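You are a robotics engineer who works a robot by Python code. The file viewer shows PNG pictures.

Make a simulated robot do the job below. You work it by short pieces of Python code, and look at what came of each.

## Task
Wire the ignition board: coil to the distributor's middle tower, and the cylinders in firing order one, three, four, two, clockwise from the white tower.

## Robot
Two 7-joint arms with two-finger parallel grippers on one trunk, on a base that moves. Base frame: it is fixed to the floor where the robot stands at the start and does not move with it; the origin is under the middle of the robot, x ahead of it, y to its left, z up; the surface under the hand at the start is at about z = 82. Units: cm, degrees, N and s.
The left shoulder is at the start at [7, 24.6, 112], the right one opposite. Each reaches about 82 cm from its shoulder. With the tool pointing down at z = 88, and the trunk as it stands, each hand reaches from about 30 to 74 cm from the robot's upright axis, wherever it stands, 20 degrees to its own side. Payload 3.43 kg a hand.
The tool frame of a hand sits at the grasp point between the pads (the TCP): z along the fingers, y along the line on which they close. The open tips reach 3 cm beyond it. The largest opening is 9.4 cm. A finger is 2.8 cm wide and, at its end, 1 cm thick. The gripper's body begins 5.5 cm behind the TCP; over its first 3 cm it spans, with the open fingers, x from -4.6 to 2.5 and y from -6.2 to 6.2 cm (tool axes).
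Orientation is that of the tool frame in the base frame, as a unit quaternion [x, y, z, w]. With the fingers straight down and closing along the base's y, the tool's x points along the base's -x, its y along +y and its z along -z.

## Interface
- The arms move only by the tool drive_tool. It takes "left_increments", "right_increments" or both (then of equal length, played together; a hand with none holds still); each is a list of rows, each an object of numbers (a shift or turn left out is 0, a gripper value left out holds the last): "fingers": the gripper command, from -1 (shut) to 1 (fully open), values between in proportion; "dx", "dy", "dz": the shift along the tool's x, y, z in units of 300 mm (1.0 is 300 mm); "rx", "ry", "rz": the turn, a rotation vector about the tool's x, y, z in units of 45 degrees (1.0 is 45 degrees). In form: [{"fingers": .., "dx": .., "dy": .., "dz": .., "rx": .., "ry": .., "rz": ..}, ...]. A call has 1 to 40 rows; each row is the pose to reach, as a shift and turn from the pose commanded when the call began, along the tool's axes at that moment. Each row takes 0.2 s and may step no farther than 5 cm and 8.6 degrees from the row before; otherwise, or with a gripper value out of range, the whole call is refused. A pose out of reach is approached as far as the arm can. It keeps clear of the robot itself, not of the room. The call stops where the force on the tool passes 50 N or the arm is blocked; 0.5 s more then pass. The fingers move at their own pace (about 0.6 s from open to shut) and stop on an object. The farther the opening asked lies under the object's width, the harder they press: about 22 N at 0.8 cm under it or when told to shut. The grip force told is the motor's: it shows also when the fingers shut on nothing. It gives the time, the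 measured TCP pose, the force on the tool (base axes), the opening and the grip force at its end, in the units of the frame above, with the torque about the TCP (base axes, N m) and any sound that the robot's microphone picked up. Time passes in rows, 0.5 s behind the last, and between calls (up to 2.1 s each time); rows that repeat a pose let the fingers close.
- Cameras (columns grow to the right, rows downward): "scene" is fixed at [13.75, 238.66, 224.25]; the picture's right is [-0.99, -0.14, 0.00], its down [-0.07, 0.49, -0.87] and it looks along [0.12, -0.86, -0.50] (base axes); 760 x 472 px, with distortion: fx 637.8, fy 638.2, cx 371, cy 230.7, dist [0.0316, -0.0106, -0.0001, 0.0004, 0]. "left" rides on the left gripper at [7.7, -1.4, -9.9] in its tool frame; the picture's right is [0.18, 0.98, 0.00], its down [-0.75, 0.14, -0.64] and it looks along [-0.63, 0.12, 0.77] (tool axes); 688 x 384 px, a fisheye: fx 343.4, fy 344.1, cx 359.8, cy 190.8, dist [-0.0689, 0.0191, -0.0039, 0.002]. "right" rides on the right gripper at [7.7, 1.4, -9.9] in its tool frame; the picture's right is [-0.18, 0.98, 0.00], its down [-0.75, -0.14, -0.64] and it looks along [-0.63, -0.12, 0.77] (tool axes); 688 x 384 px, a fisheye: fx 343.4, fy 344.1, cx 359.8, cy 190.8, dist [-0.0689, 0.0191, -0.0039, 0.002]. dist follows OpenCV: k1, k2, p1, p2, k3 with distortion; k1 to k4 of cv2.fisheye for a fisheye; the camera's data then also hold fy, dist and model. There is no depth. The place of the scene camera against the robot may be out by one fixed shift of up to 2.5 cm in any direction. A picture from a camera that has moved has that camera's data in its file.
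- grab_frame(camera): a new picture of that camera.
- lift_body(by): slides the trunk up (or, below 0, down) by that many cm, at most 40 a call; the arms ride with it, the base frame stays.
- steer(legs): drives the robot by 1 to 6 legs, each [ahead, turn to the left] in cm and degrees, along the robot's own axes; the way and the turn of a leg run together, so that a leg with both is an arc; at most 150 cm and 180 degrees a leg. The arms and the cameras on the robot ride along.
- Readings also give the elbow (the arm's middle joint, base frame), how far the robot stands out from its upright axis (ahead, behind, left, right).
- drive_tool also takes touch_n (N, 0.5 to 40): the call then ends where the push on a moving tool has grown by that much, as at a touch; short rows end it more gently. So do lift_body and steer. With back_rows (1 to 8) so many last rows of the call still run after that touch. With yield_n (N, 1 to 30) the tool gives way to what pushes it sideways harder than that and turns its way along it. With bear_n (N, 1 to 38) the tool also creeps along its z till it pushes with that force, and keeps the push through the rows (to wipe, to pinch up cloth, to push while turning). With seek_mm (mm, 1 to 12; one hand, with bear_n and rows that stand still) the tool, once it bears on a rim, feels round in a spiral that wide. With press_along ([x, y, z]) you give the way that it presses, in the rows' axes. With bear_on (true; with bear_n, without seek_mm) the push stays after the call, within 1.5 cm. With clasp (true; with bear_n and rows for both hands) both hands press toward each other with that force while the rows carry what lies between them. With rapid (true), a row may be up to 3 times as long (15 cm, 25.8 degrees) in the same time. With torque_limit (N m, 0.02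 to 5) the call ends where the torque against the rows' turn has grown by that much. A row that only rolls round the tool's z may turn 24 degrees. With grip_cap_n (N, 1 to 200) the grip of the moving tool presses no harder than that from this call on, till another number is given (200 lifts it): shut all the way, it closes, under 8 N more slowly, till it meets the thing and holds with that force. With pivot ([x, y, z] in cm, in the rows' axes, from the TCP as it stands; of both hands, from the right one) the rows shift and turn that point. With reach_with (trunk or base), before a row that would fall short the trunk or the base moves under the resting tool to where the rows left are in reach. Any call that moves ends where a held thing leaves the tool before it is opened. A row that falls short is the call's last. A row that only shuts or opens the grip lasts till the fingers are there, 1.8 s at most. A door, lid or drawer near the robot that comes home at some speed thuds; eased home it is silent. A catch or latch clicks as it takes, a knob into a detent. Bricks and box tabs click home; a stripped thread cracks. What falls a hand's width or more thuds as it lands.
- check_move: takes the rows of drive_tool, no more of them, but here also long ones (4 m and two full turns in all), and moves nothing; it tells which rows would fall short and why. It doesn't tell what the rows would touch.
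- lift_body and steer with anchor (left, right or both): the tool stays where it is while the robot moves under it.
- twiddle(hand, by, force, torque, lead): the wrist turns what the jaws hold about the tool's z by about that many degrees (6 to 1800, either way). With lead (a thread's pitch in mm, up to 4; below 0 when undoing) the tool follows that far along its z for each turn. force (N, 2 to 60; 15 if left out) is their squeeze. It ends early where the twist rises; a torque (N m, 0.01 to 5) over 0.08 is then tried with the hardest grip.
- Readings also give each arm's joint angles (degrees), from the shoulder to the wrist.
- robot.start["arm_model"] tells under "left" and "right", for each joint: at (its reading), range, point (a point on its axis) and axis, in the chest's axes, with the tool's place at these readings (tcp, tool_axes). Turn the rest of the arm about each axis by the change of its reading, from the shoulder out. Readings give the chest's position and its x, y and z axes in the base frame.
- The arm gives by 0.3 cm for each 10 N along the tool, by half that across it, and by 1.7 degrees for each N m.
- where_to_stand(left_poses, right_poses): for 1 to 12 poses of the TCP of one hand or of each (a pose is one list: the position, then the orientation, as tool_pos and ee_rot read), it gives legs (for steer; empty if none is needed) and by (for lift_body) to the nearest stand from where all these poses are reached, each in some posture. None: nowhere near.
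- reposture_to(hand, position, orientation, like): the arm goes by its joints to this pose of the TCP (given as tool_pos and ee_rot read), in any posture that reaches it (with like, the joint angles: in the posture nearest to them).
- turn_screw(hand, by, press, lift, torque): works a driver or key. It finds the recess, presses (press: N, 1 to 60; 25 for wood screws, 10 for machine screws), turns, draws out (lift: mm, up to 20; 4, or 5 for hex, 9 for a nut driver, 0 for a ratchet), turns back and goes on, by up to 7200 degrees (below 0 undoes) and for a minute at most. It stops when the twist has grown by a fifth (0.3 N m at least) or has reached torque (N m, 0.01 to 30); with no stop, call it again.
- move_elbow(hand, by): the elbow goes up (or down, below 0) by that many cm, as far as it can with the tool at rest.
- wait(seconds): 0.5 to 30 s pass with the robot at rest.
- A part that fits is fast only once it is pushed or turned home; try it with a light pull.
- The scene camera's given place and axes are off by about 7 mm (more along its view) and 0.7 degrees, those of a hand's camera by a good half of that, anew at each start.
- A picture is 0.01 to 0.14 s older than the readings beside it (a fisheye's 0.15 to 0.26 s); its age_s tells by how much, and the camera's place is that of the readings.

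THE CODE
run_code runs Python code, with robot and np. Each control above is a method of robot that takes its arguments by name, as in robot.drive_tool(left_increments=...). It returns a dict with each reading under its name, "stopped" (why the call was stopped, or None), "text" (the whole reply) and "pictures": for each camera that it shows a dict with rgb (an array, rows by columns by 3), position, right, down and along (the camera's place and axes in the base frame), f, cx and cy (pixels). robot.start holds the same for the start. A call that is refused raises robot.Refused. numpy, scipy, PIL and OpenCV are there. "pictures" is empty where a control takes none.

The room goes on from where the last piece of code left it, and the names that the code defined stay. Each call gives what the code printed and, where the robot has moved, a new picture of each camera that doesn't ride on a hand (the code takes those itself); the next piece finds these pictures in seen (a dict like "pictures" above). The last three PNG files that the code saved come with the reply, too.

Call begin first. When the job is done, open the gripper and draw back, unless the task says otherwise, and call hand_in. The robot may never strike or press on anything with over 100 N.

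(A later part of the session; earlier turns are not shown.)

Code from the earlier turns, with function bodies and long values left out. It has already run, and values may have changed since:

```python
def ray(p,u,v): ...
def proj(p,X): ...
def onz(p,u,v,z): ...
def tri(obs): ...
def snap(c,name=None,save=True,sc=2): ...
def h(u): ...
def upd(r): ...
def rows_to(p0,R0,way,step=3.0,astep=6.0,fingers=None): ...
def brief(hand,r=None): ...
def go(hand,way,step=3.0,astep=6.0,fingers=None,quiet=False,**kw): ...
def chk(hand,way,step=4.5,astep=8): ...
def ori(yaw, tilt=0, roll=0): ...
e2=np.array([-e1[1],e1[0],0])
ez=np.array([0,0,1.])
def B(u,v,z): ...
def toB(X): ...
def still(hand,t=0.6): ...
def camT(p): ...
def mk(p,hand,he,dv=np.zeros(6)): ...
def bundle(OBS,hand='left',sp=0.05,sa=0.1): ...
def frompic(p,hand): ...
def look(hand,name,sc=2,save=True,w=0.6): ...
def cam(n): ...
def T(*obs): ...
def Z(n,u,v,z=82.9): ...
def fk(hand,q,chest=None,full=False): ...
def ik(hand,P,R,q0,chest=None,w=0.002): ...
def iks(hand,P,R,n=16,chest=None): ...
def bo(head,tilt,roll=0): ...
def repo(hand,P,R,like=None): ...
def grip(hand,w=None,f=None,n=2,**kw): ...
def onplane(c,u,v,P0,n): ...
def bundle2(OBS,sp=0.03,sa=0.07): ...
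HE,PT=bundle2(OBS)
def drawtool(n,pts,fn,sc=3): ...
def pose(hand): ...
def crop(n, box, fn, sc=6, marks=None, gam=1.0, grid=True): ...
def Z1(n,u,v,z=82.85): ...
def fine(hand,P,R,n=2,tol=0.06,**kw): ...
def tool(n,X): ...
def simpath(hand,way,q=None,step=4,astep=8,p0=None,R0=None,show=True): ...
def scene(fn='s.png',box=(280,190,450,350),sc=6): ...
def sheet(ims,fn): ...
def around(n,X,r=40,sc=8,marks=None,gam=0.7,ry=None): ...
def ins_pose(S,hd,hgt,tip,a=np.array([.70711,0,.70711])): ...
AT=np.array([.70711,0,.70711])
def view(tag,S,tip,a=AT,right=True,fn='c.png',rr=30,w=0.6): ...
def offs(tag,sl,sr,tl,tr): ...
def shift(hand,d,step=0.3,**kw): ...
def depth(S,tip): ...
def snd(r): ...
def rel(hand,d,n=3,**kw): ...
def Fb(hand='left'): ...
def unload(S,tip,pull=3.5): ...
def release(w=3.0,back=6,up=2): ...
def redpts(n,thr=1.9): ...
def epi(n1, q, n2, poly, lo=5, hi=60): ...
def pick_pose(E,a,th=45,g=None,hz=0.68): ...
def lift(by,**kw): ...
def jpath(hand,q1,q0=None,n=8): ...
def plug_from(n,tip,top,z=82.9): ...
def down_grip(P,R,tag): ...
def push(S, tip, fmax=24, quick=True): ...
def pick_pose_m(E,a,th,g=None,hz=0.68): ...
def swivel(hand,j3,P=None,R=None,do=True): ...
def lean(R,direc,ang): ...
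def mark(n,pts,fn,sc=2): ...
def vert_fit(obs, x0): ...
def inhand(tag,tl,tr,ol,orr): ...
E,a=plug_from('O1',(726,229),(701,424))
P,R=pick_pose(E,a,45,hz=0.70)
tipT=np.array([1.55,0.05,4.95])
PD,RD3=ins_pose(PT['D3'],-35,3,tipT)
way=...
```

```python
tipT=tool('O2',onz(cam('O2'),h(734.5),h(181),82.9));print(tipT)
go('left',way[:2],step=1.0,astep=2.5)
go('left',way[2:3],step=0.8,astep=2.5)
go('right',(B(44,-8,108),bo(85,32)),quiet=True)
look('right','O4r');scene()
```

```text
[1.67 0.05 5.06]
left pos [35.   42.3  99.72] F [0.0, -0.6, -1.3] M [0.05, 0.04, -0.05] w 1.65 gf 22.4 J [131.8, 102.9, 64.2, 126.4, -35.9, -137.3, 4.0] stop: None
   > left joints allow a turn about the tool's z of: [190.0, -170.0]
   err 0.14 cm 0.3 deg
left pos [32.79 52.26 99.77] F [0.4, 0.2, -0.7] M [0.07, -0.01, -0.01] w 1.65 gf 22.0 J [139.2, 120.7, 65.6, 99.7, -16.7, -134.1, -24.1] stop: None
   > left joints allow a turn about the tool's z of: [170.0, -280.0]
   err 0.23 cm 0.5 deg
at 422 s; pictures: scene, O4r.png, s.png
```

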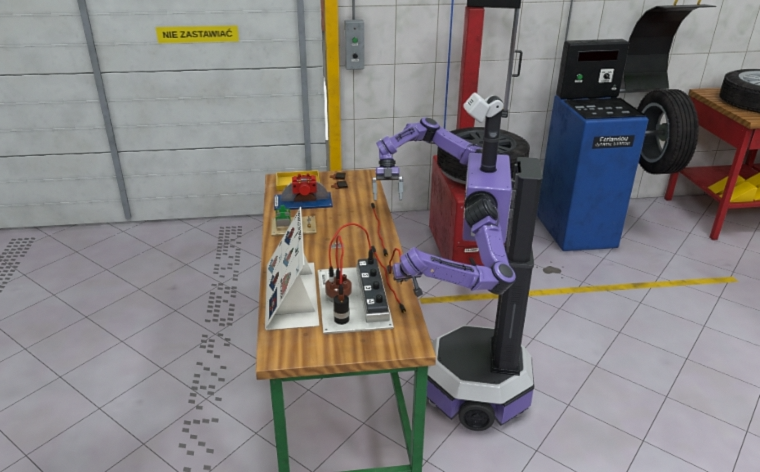

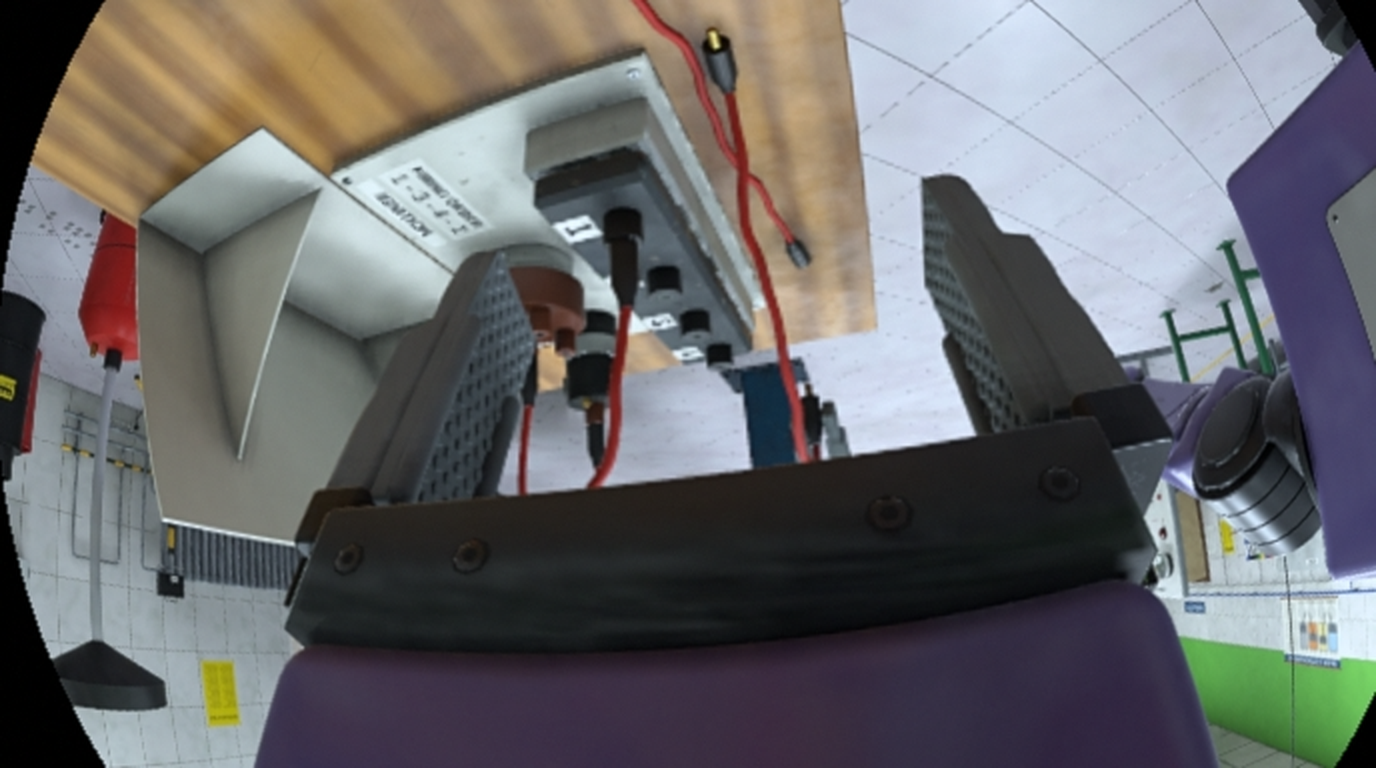

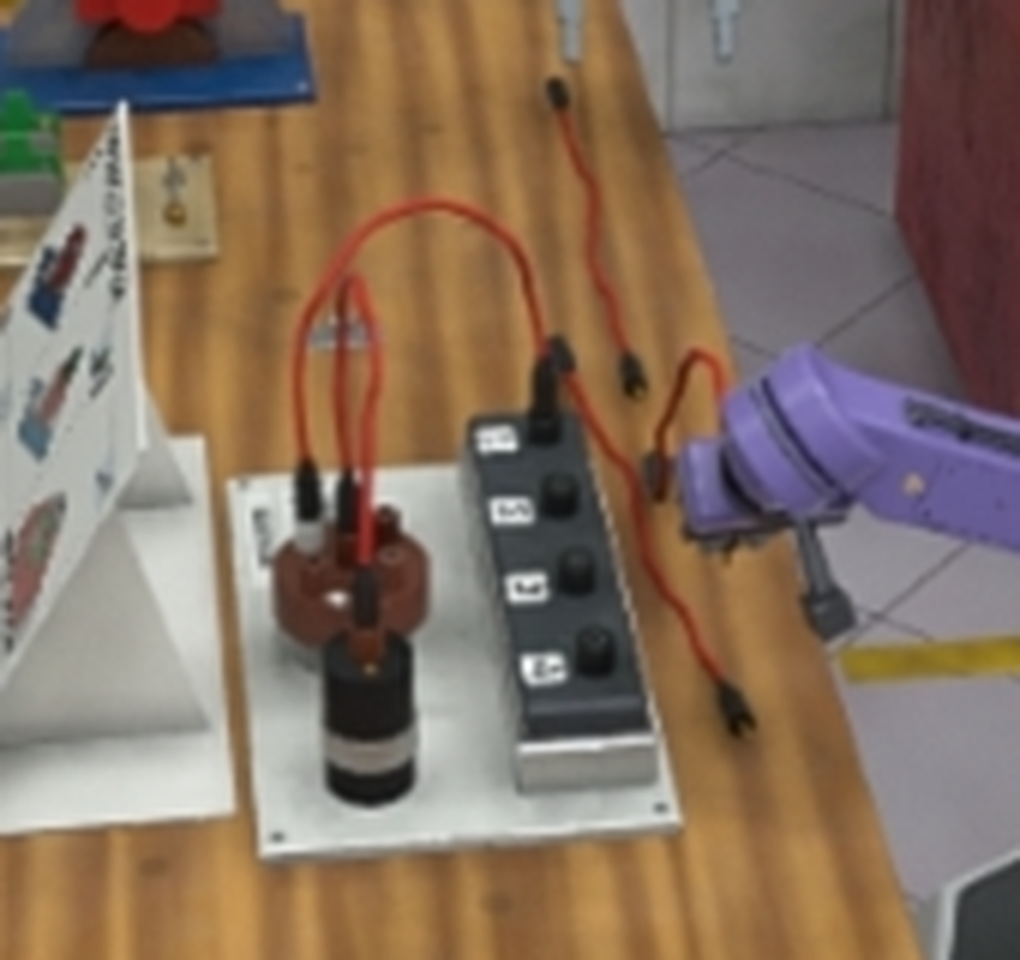

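```python
PD,RD3=ins_pose(PT['D3'],-35,3,tipT)
way=[(B(44,46,100),bo(-85,42)),(B(47,38,99),bo(-70,45)),(B(56,31,100),bo(-50,45)),(PD+[0,0,0.7],RD3),(PD,RD3)]
r=chk('left',way+[(PD-[0,0,5],RD3)])
if 'every row' in r['text']:
    go('left',way,step=1.0,astep=2.5)
    look('right','O5r');look('left','O5',w=0);scene()
```

```text
12 every row is in reach
left pos [53.74 43.4  99.01] F [0.0, -0.4, 0.0] M [0.03, -0.05, -0.02] w 1.65 gf 21.3 J [148.9, 96.8, 35.7, 109.0, -74.3, -59.9, 10.9] stop: None
   > left joints allow a turn about the tool's z of: [180.0, -160.0]
   err 0.14 cm 0.2 deg
at 430 s; pictures: scene, O5r.png, O5.png, s.png
```

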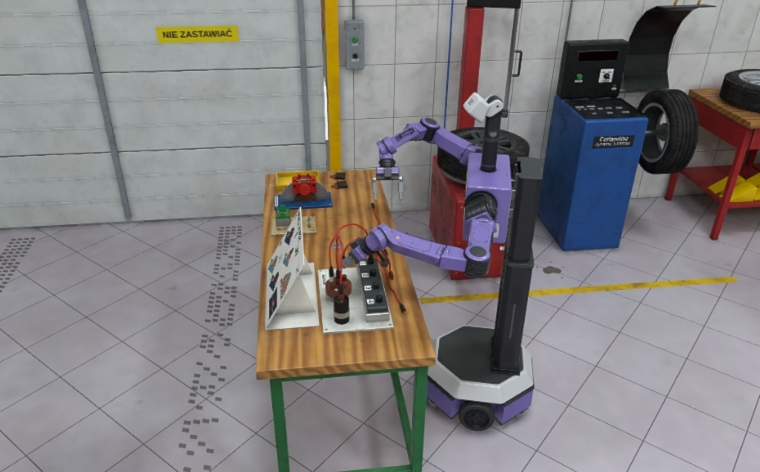

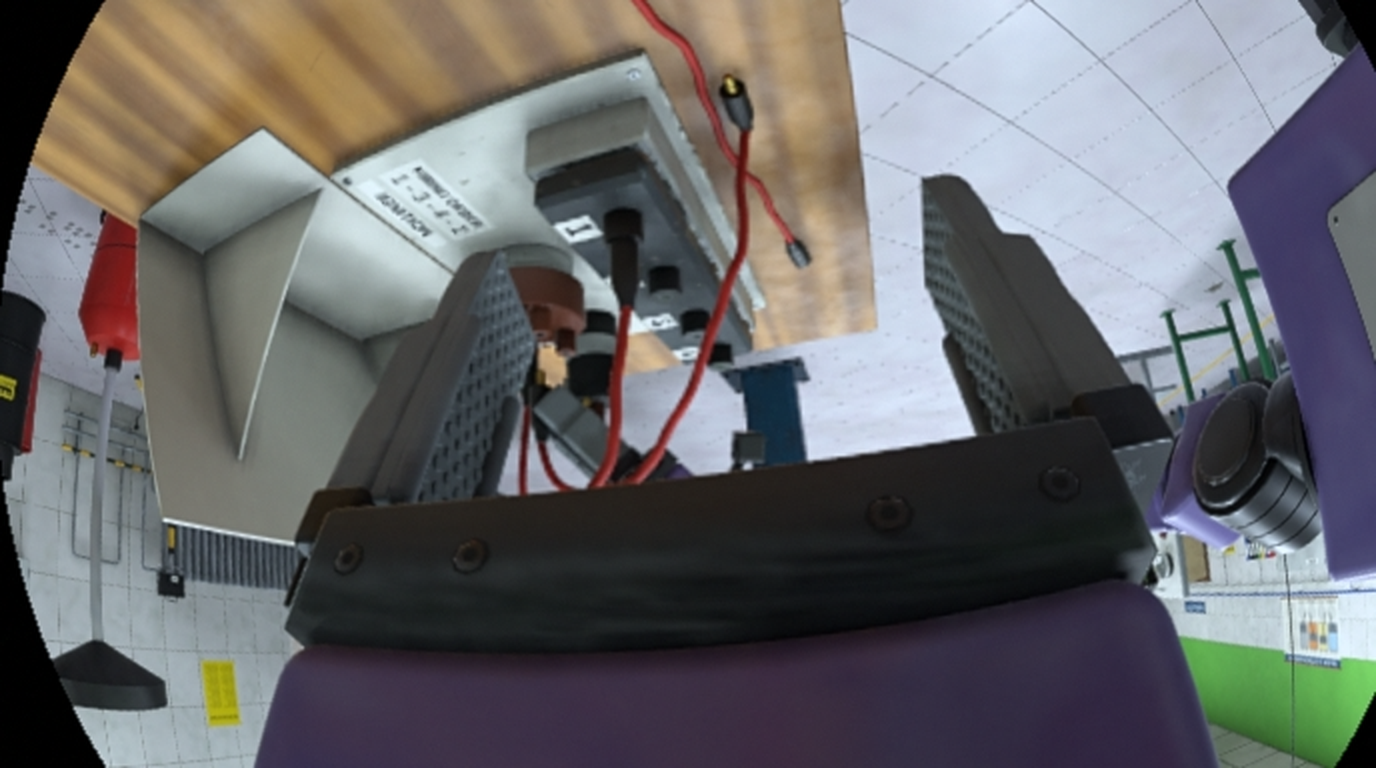

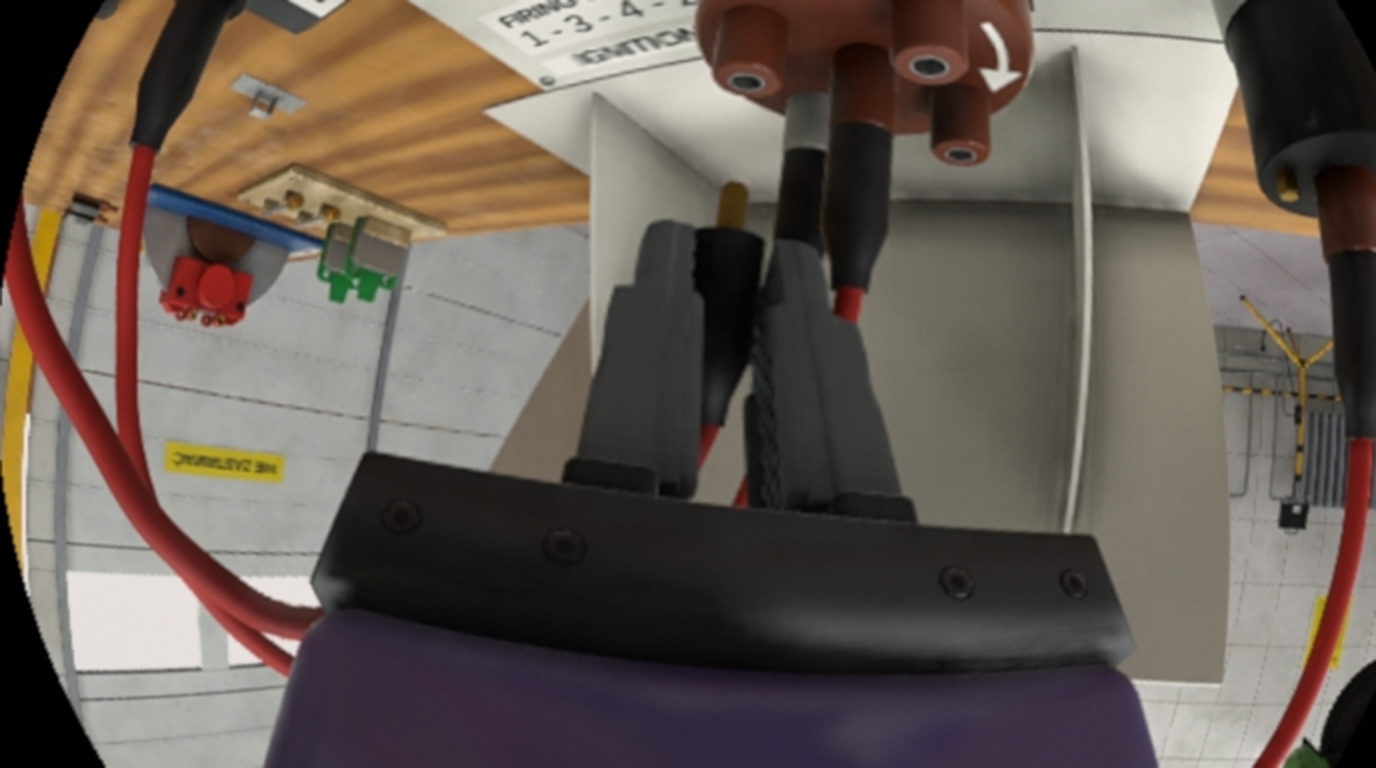

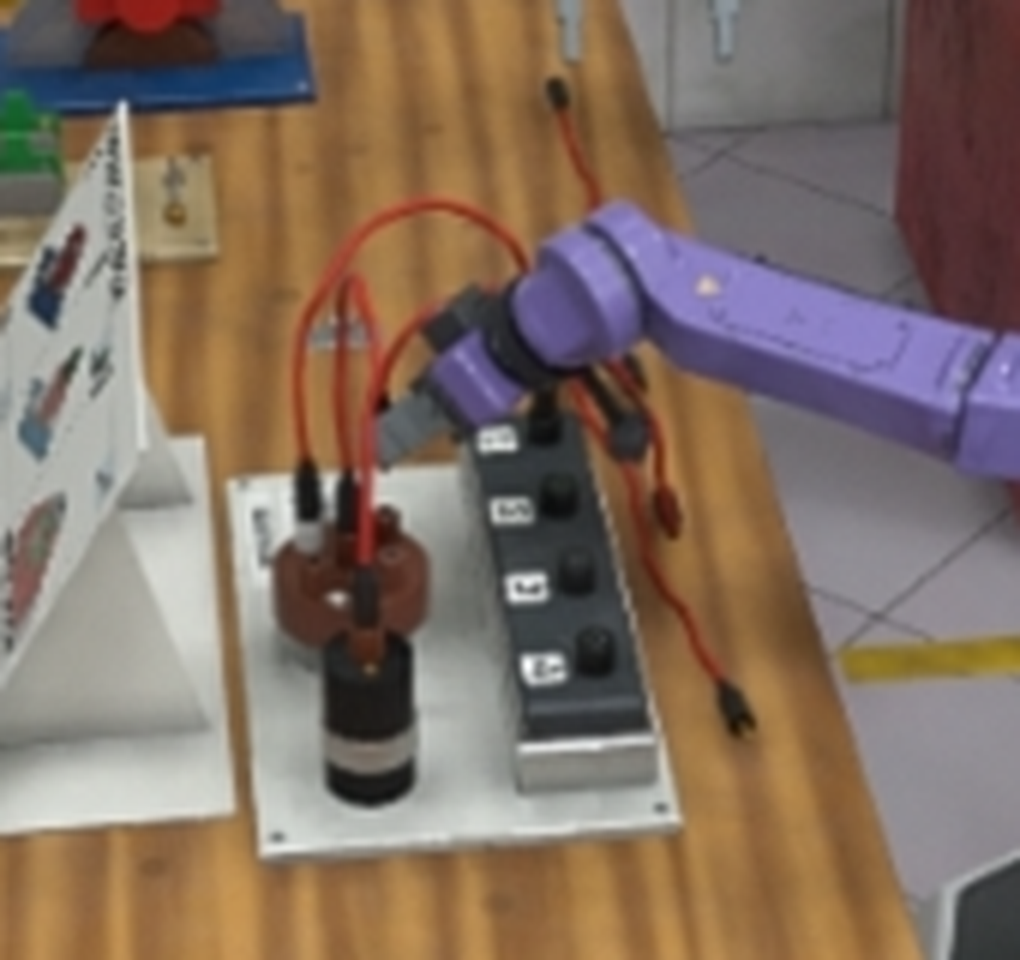

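```python
go('right',(B(57,0,103),bo(72,42)),quiet=True)
P,R=ins_pose(PT['D3'],-35,0.7,tipT)
go('left',(P,R),step=0.5,touch_n=4,quiet=True)
view('O6',PT['D3'],tipT,AT,rr=24)
```

```text
tip-socket (bench) [ 0.12 -0.26  0.75] axis [-0.  0. -1.] F [ 0.03 -0.63  0.6 ] socket px [372.46  75.26] tip px [367.    90.25]
at 435 s; pictures: scene, c.png
```

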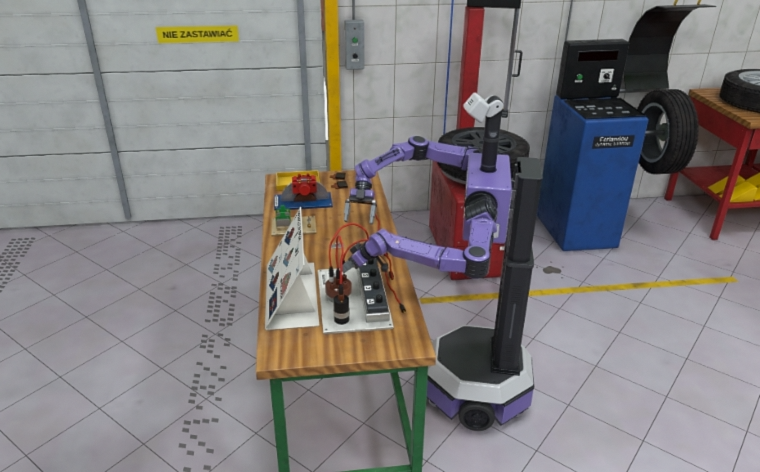

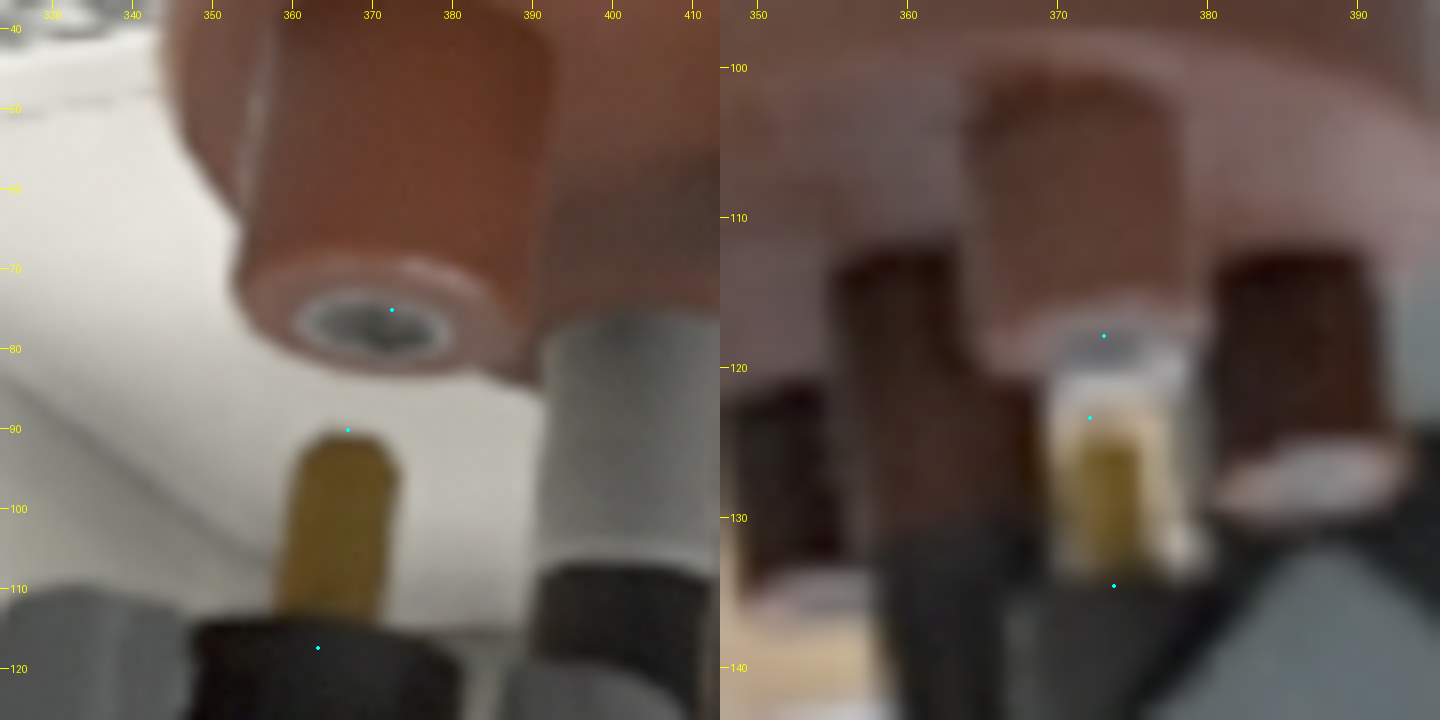

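```python
d=offs('O6',(370.0,77.0),(372.3,118.2),(367.2,90.4),(373.2,124.3))
shift('left',[d[0],d[1],-0.3],quiet=True)
ok=push(PT['D3'],tipT);print(ok)
view('O7',PT['D3'],tipT,AT,rr=24)
```

```text
socket [65.48 25.29 91.46] tip [65.46 25.26 92.24] socket-tip [ 0.02  0.03 -0.78] [array([0. , 0.1]), array([ 0., -0.])] [array([0.2, 0.7]), array([ 0.1, -0.3])]
left pos [53.73 43.33 95.28] F [0.2, -0.8, 0.8] M [0.02, -0.05, 0.01] w 1.65 gf 21.3 J [146.4, 96.8, 32.1, 108.9, -78.3, -52.9, 8.7] stop: stopped in row 21 (left hand): the force on the tool changed by as much as was asked; the commanded pose now lies on the row's line, as far along as the tool got
   > left joints allow a turn about the tool's z of: [180.0, -160.0]
   > stopped in row 21 (left hand): the force on the tool changed by as much as was asked; the commanded pose now lies on the row's line, as far along as the tool got
   err 0.67 cm 0.3 deg
guard [ 0.21  0.   -0.86] [-0.03 -0.82  0.8 ]
   [ 0.22 -0.12 -0.8 ] [0.69 1.68 5.4 ] []
   [ 0.17 -0.06 -0.88] [2.51 1.15 8.2 ] []
   [ 0.04 -0.1  -1.01] [0.67 1.26 9.8 ] []
   [ 0.16 -0.06 -0.93] [ 0.1   1.43 10.9 ] []
   [ 0.1   0.01 -1.41] [0.63 0.75 8.5 ] ['heard: snap']
  home [ 0.08 -0.1  -1.5 ] [ 1.18 -0.23  9.3 ] []
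True
tip-socket (bench) [ 0.08 -0.09 -1.5 ] axis [ 0.01 -0.01 -1.  ] F [ 0.44  0.08 10.8 ] socket px [363.89 118.48] tip px [367.    90.25]
at 449 s; pictures: scene, c.png
```

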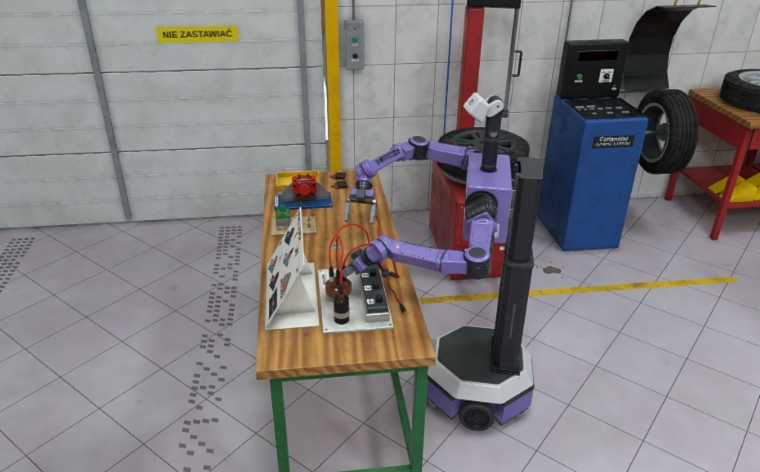

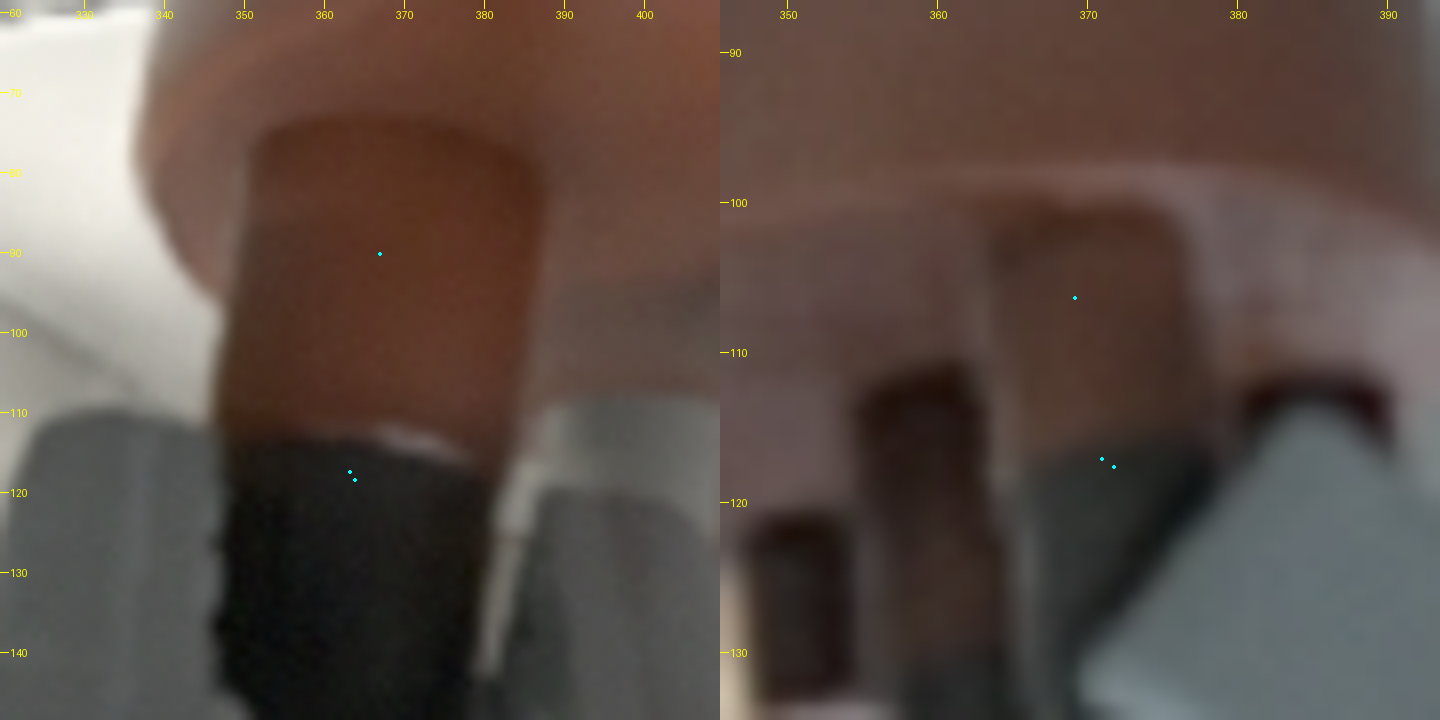

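```python
r=rel('left',[0,0,-0.3]);print(depth(PT['D3'],tipT),Fb(),snd(r))
unload(PT['D3'],tipT)
release(2.5,7,3)
go('right',(B(44,-4,102),bo(88,25)),quiet=True)
way=[(B(50,38,104),bo(-70,35)),(B(45,36,102),bo(-88,20))]
r=chk('left',way)
if 'every row' in r['text']: go('left',way,fingers=1)
look('right','Q1r');look('left','Q1',w=0);scene()
```

```text
[ 0.21 -0.06 -1.44] [ 1.07  1.56 15.2 ] []
   [ 0.15 -0.04 -1.53] [-1.62  0.15  7.1 ] []
   [ 0.09 -0.   -1.53] [ 0.47 -0.55 -2.  ] []
   [ 0.15 -0.08 -1.44] [-2.43 -1.59 -4.8 ] []
pull [ 0.16 -0.08 -1.43] [-2.87 -1.67 -5.7 ]
rest [ 0.16 -0.08 -1.43] [-2.97 -3.1  -3.6 ] []
left pos [53.86 43.42 94.68] F [-0.8, 0.3, -0.3] M [0.0, 0.02, 0.01] w 2.46 gf 0.1 J [145.8, 96.3, 31.5, 108.2, -77.5, -51.6, 7.6] stop: None
   > left joints allow a turn about the tool's z of: [180.0, -160.0]
left pos [ 49.17  45.05 102.62] F [-0.5, 0.6, 0.2] M [0.0, -0.03, 0.03] w 2.46 gf 0.1 J [145.9, 107.8, 50.3, 115.2, -70.6, -76.3, 14.2] stop: None
   > left joints allow a turn about the tool's z of: [190.0, -160.0]
   err 0.11 cm 0.7 deg
8 every row is in reach
left pos [ 33.29  47.   101.87] F [0.0, 0.3, -0.4] M [-0.01, 0.0, -0.02] w 9.4 gf 0.1 J [132.4, 113.3, 72.4, 116.0, -23.3, -137.7, -8.2] stop: None
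   > left joints allow a turn about the tool's z of: [180.0, -200.0]
   err 0.16 cm 0.1 deg
at 464 s; pictures: scene, Q1r.png, Q1.png, s.png
```

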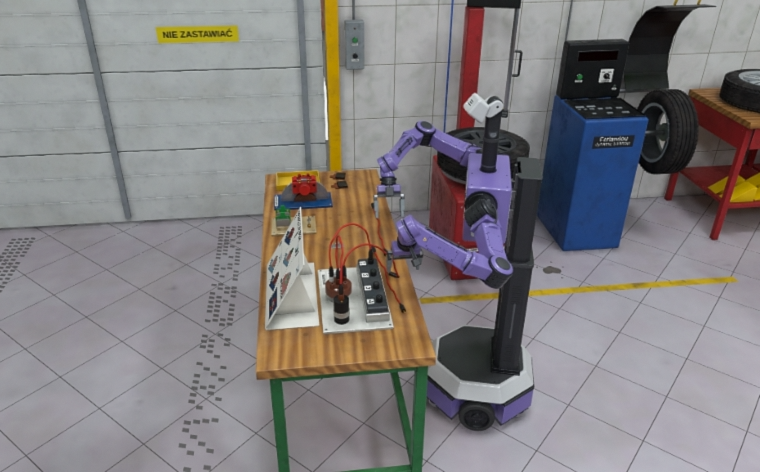

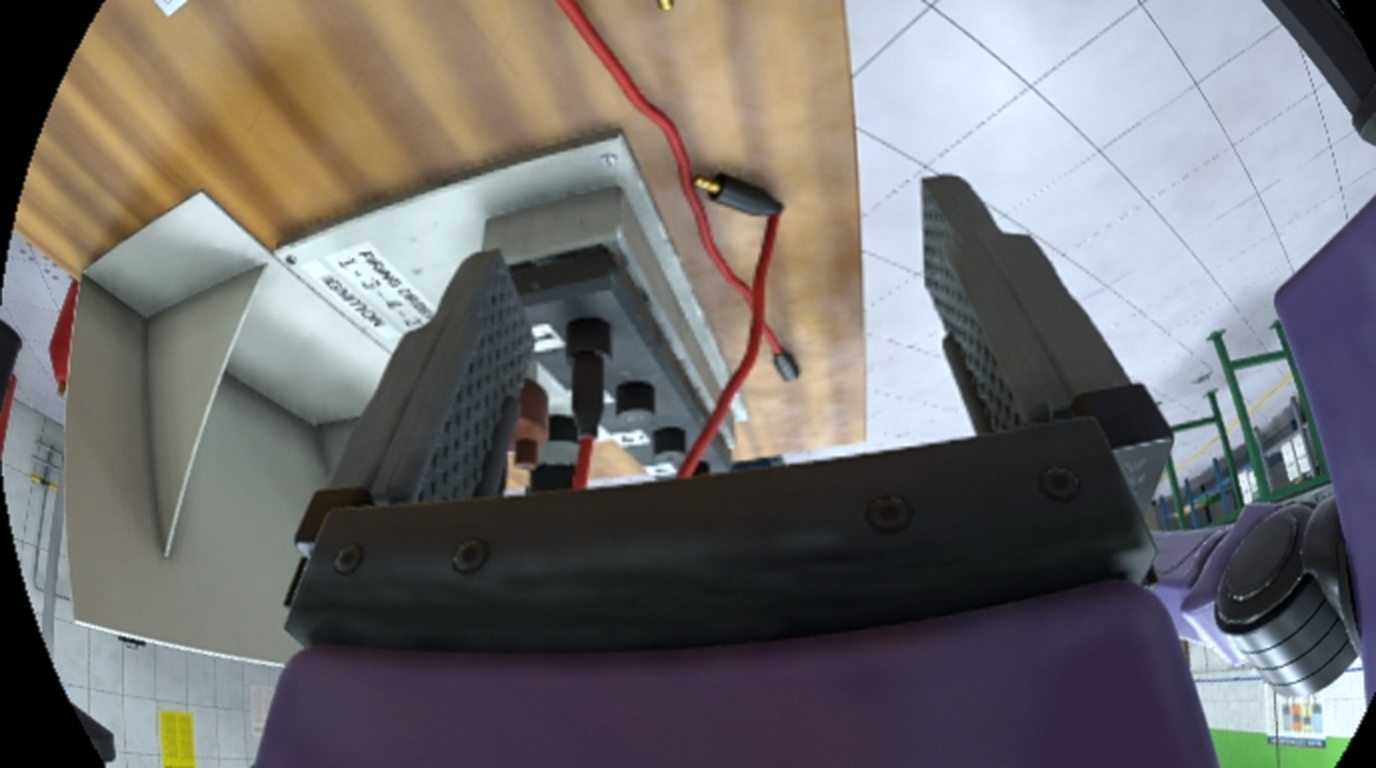

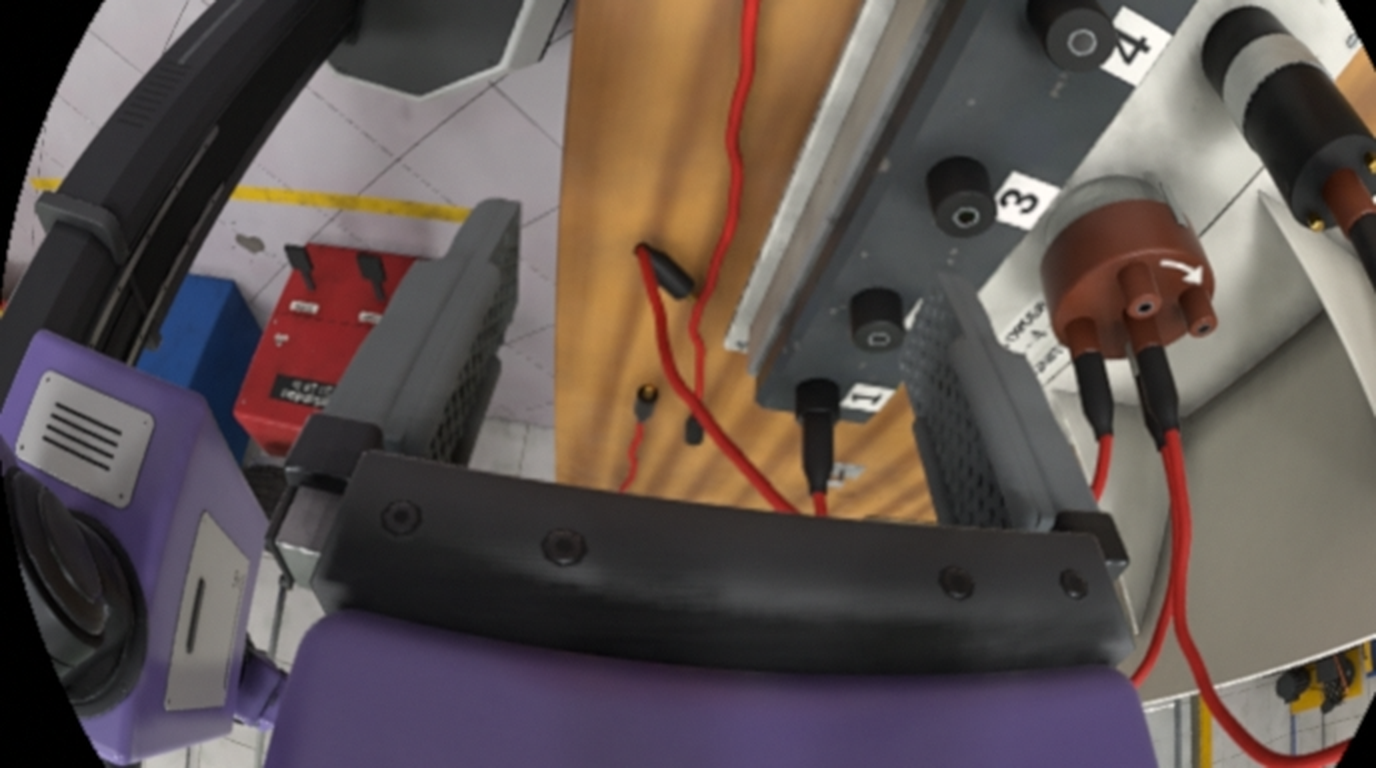

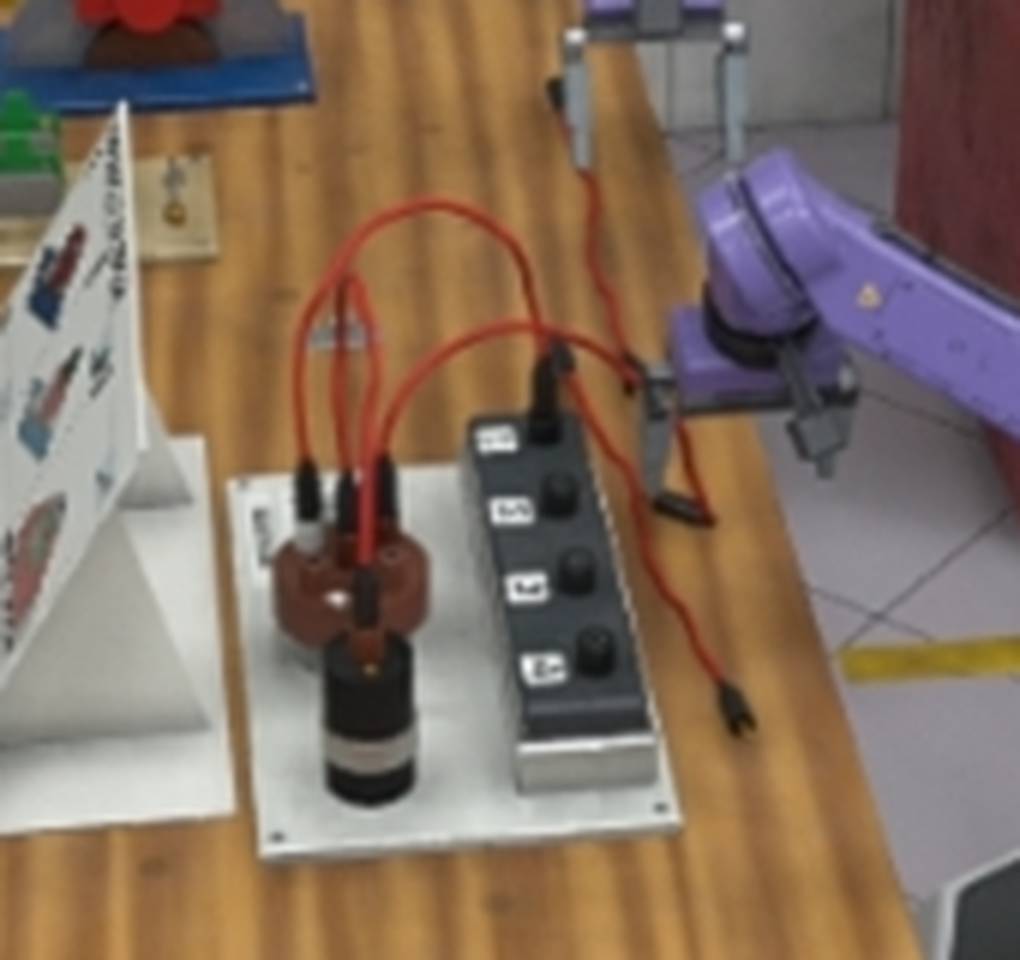

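```python
top_,res=T(('Q1',641,247),('Q1r',779,209));print(top_,res,Z('Q1r',697,182))
dv=PT['D3']-B(*top_);nn=np.cross(dv*[1,1,0],ez);nn/=np.linalg.norm(nn)
for n,qs in {'Q1':[(652,290),(660,320),(667,360),(690,400),(740,458)],'Q1r':[(768,250),(760,290),(752,350),(725,405)]}.items():
    print(n,[toB(onplane(cam(n),h(u),h(v),B(*top_),nn)) for u,v in qs])
poly=[(779,209),(768,250),(760,290),(757,325),(750,360),(725,405),(686,475)]
for q in [(652,290),(660,320),(667,360),(690,400)]: print(epi('Q1',q,'Q1r',poly))
```

```text
[42.97 16.57 82.79] [array([-1.4, -0.3]), array([-1.4,  0.2])] [46.9  12.72 82.9 ]
Q1 [array([44.14, 17.03, 86.13]), array([44.78, 17.29, 88.21]), array([45.39, 17.53, 90.74]), array([46.69, 18.04, 93.09]), array([49.11, 18.99, 96.2 ])]
Q1r [array([43.84, 16.91, 85.38]), array([44.64, 17.23, 87.79]), array([45.52, 17.58, 91.26]), array([47.4 , 18.32, 93.9 ])]
(array([44.14, 17.09, 86.18]), np.float64(0.3))
(array([44.78, 17.43, 88.31]), np.float64(0.1))
(array([45.39, 17.58, 90.77]), np.float64(0.1))
(array([46.69, 18.  , 93.07]), np.float64(0.2))
at 464 s; pictures: none, as the robot has not moved
```

```python
go('left',(B(45,40,103),bo(-85,25)),quiet=True,fingers=4.2/4.7-1)
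Gc=B(44.78,17.35,88.3);Rr=bo(55,52);zt=Rr.apply([0,0,1]);Pr=Gc-zt*1.8
way=[(Pr-zt*10+[0,0,3],Rr),(Pr-zt*4.5,Rr)]
r=chk('right',way+[(Pr,Rr),(B(47,20,103),bo(58,38))])
if 'every row' in r['text']:
    go('right',way,fingers=3.6/4.7-1)
    look('right','Q2r');mark('Q2r',[Gc],'Q2r.png')
```

```text
13 every row is in reach
right pos [36.61 24.5  92.16] F [0.0, 0.2, 0.5] M [-0.01, 0.03, 0.0] w 3.58 gf 0.0 J [103.0, -3.3, 68.3, 103.1, -128.0, -34.0, 80.3] stop: None
   > right joints allow a turn about the tool's z of: [140.0, -300.0]
   err 0.31 cm 0.3 deg
at 469 s; pictures: scene, Q2r.png
```

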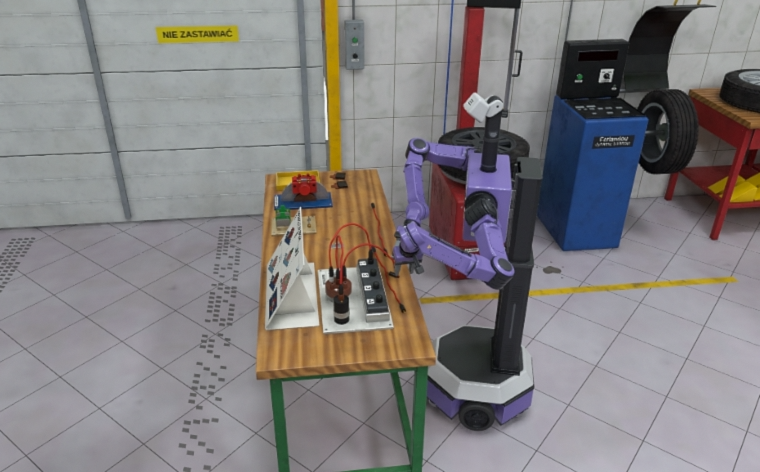

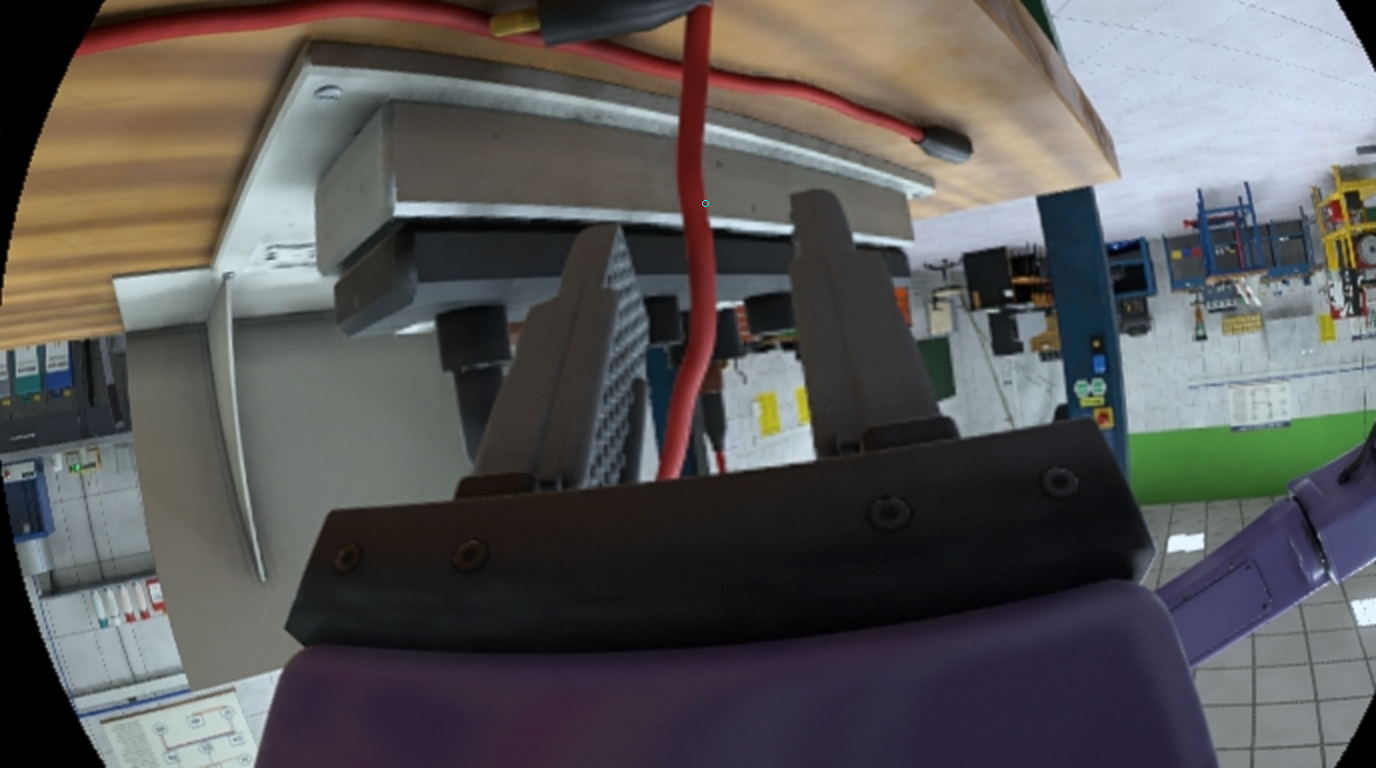

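```python
go('right',(Pr+B(0.15,-0.1,0),Rr),step=0.8,quiet=True)
grip('right',f=-1,n=6,grip_cap_n=10)
go('right',[(Pr+[0,0,6],Rr),(B(46,19,103),bo(55,38))],step=0.8,astep=2)
way=[(B(44,33,99),bo(-85,45))]
r=chk('left',way)
if 'every row' in r['text']: go('left',way,step=1.5,astep=3)
still('right',2)
look('right','Q3r');look('left','Q3',w=0);scene()
```

```text
right pos [37.95 27.61 89.74] F [0.2, 0.5, 0.5] M [-0.01, 0.01, -0.01] w 0.66 gf 15.1 J [99.4, -9.7, 66.4, 93.1, -128.0, -31.0, 77.6] stop: None
   > right joints allow a turn about the tool's z of: [140.0, -70.0]
right pos [ 38.77  30.92 103.04] F [-0.2, -0.1, 0.1] M [-0.01, 0.03, 0.02] w 0.65 gf 15.0 J [116.9, -17.5, 77.8, 76.3, -62.2, -48.6, 37.7] stop: None
   > right joints allow a turn about the tool's z of: [40.0, -210.0]
   err 0.14 cm 0.4 deg
3 every row is in reach
left pos [33.22 43.91 99.06] F [-0.5, -0.6, 0.2] M [0.0, 0.01, 0.02] w 4.21 gf 0.1 J [143.5, 127.9, 60.7, 115.8, -22.7, -125.6, -18.5] stop: None
   > left joints allow a turn about the tool's z of: [190.0, -280.0]
   err 0.19 cm 0.1 deg
at 482 s; pictures: scene, Q3r.png, Q3.png, s.png
```

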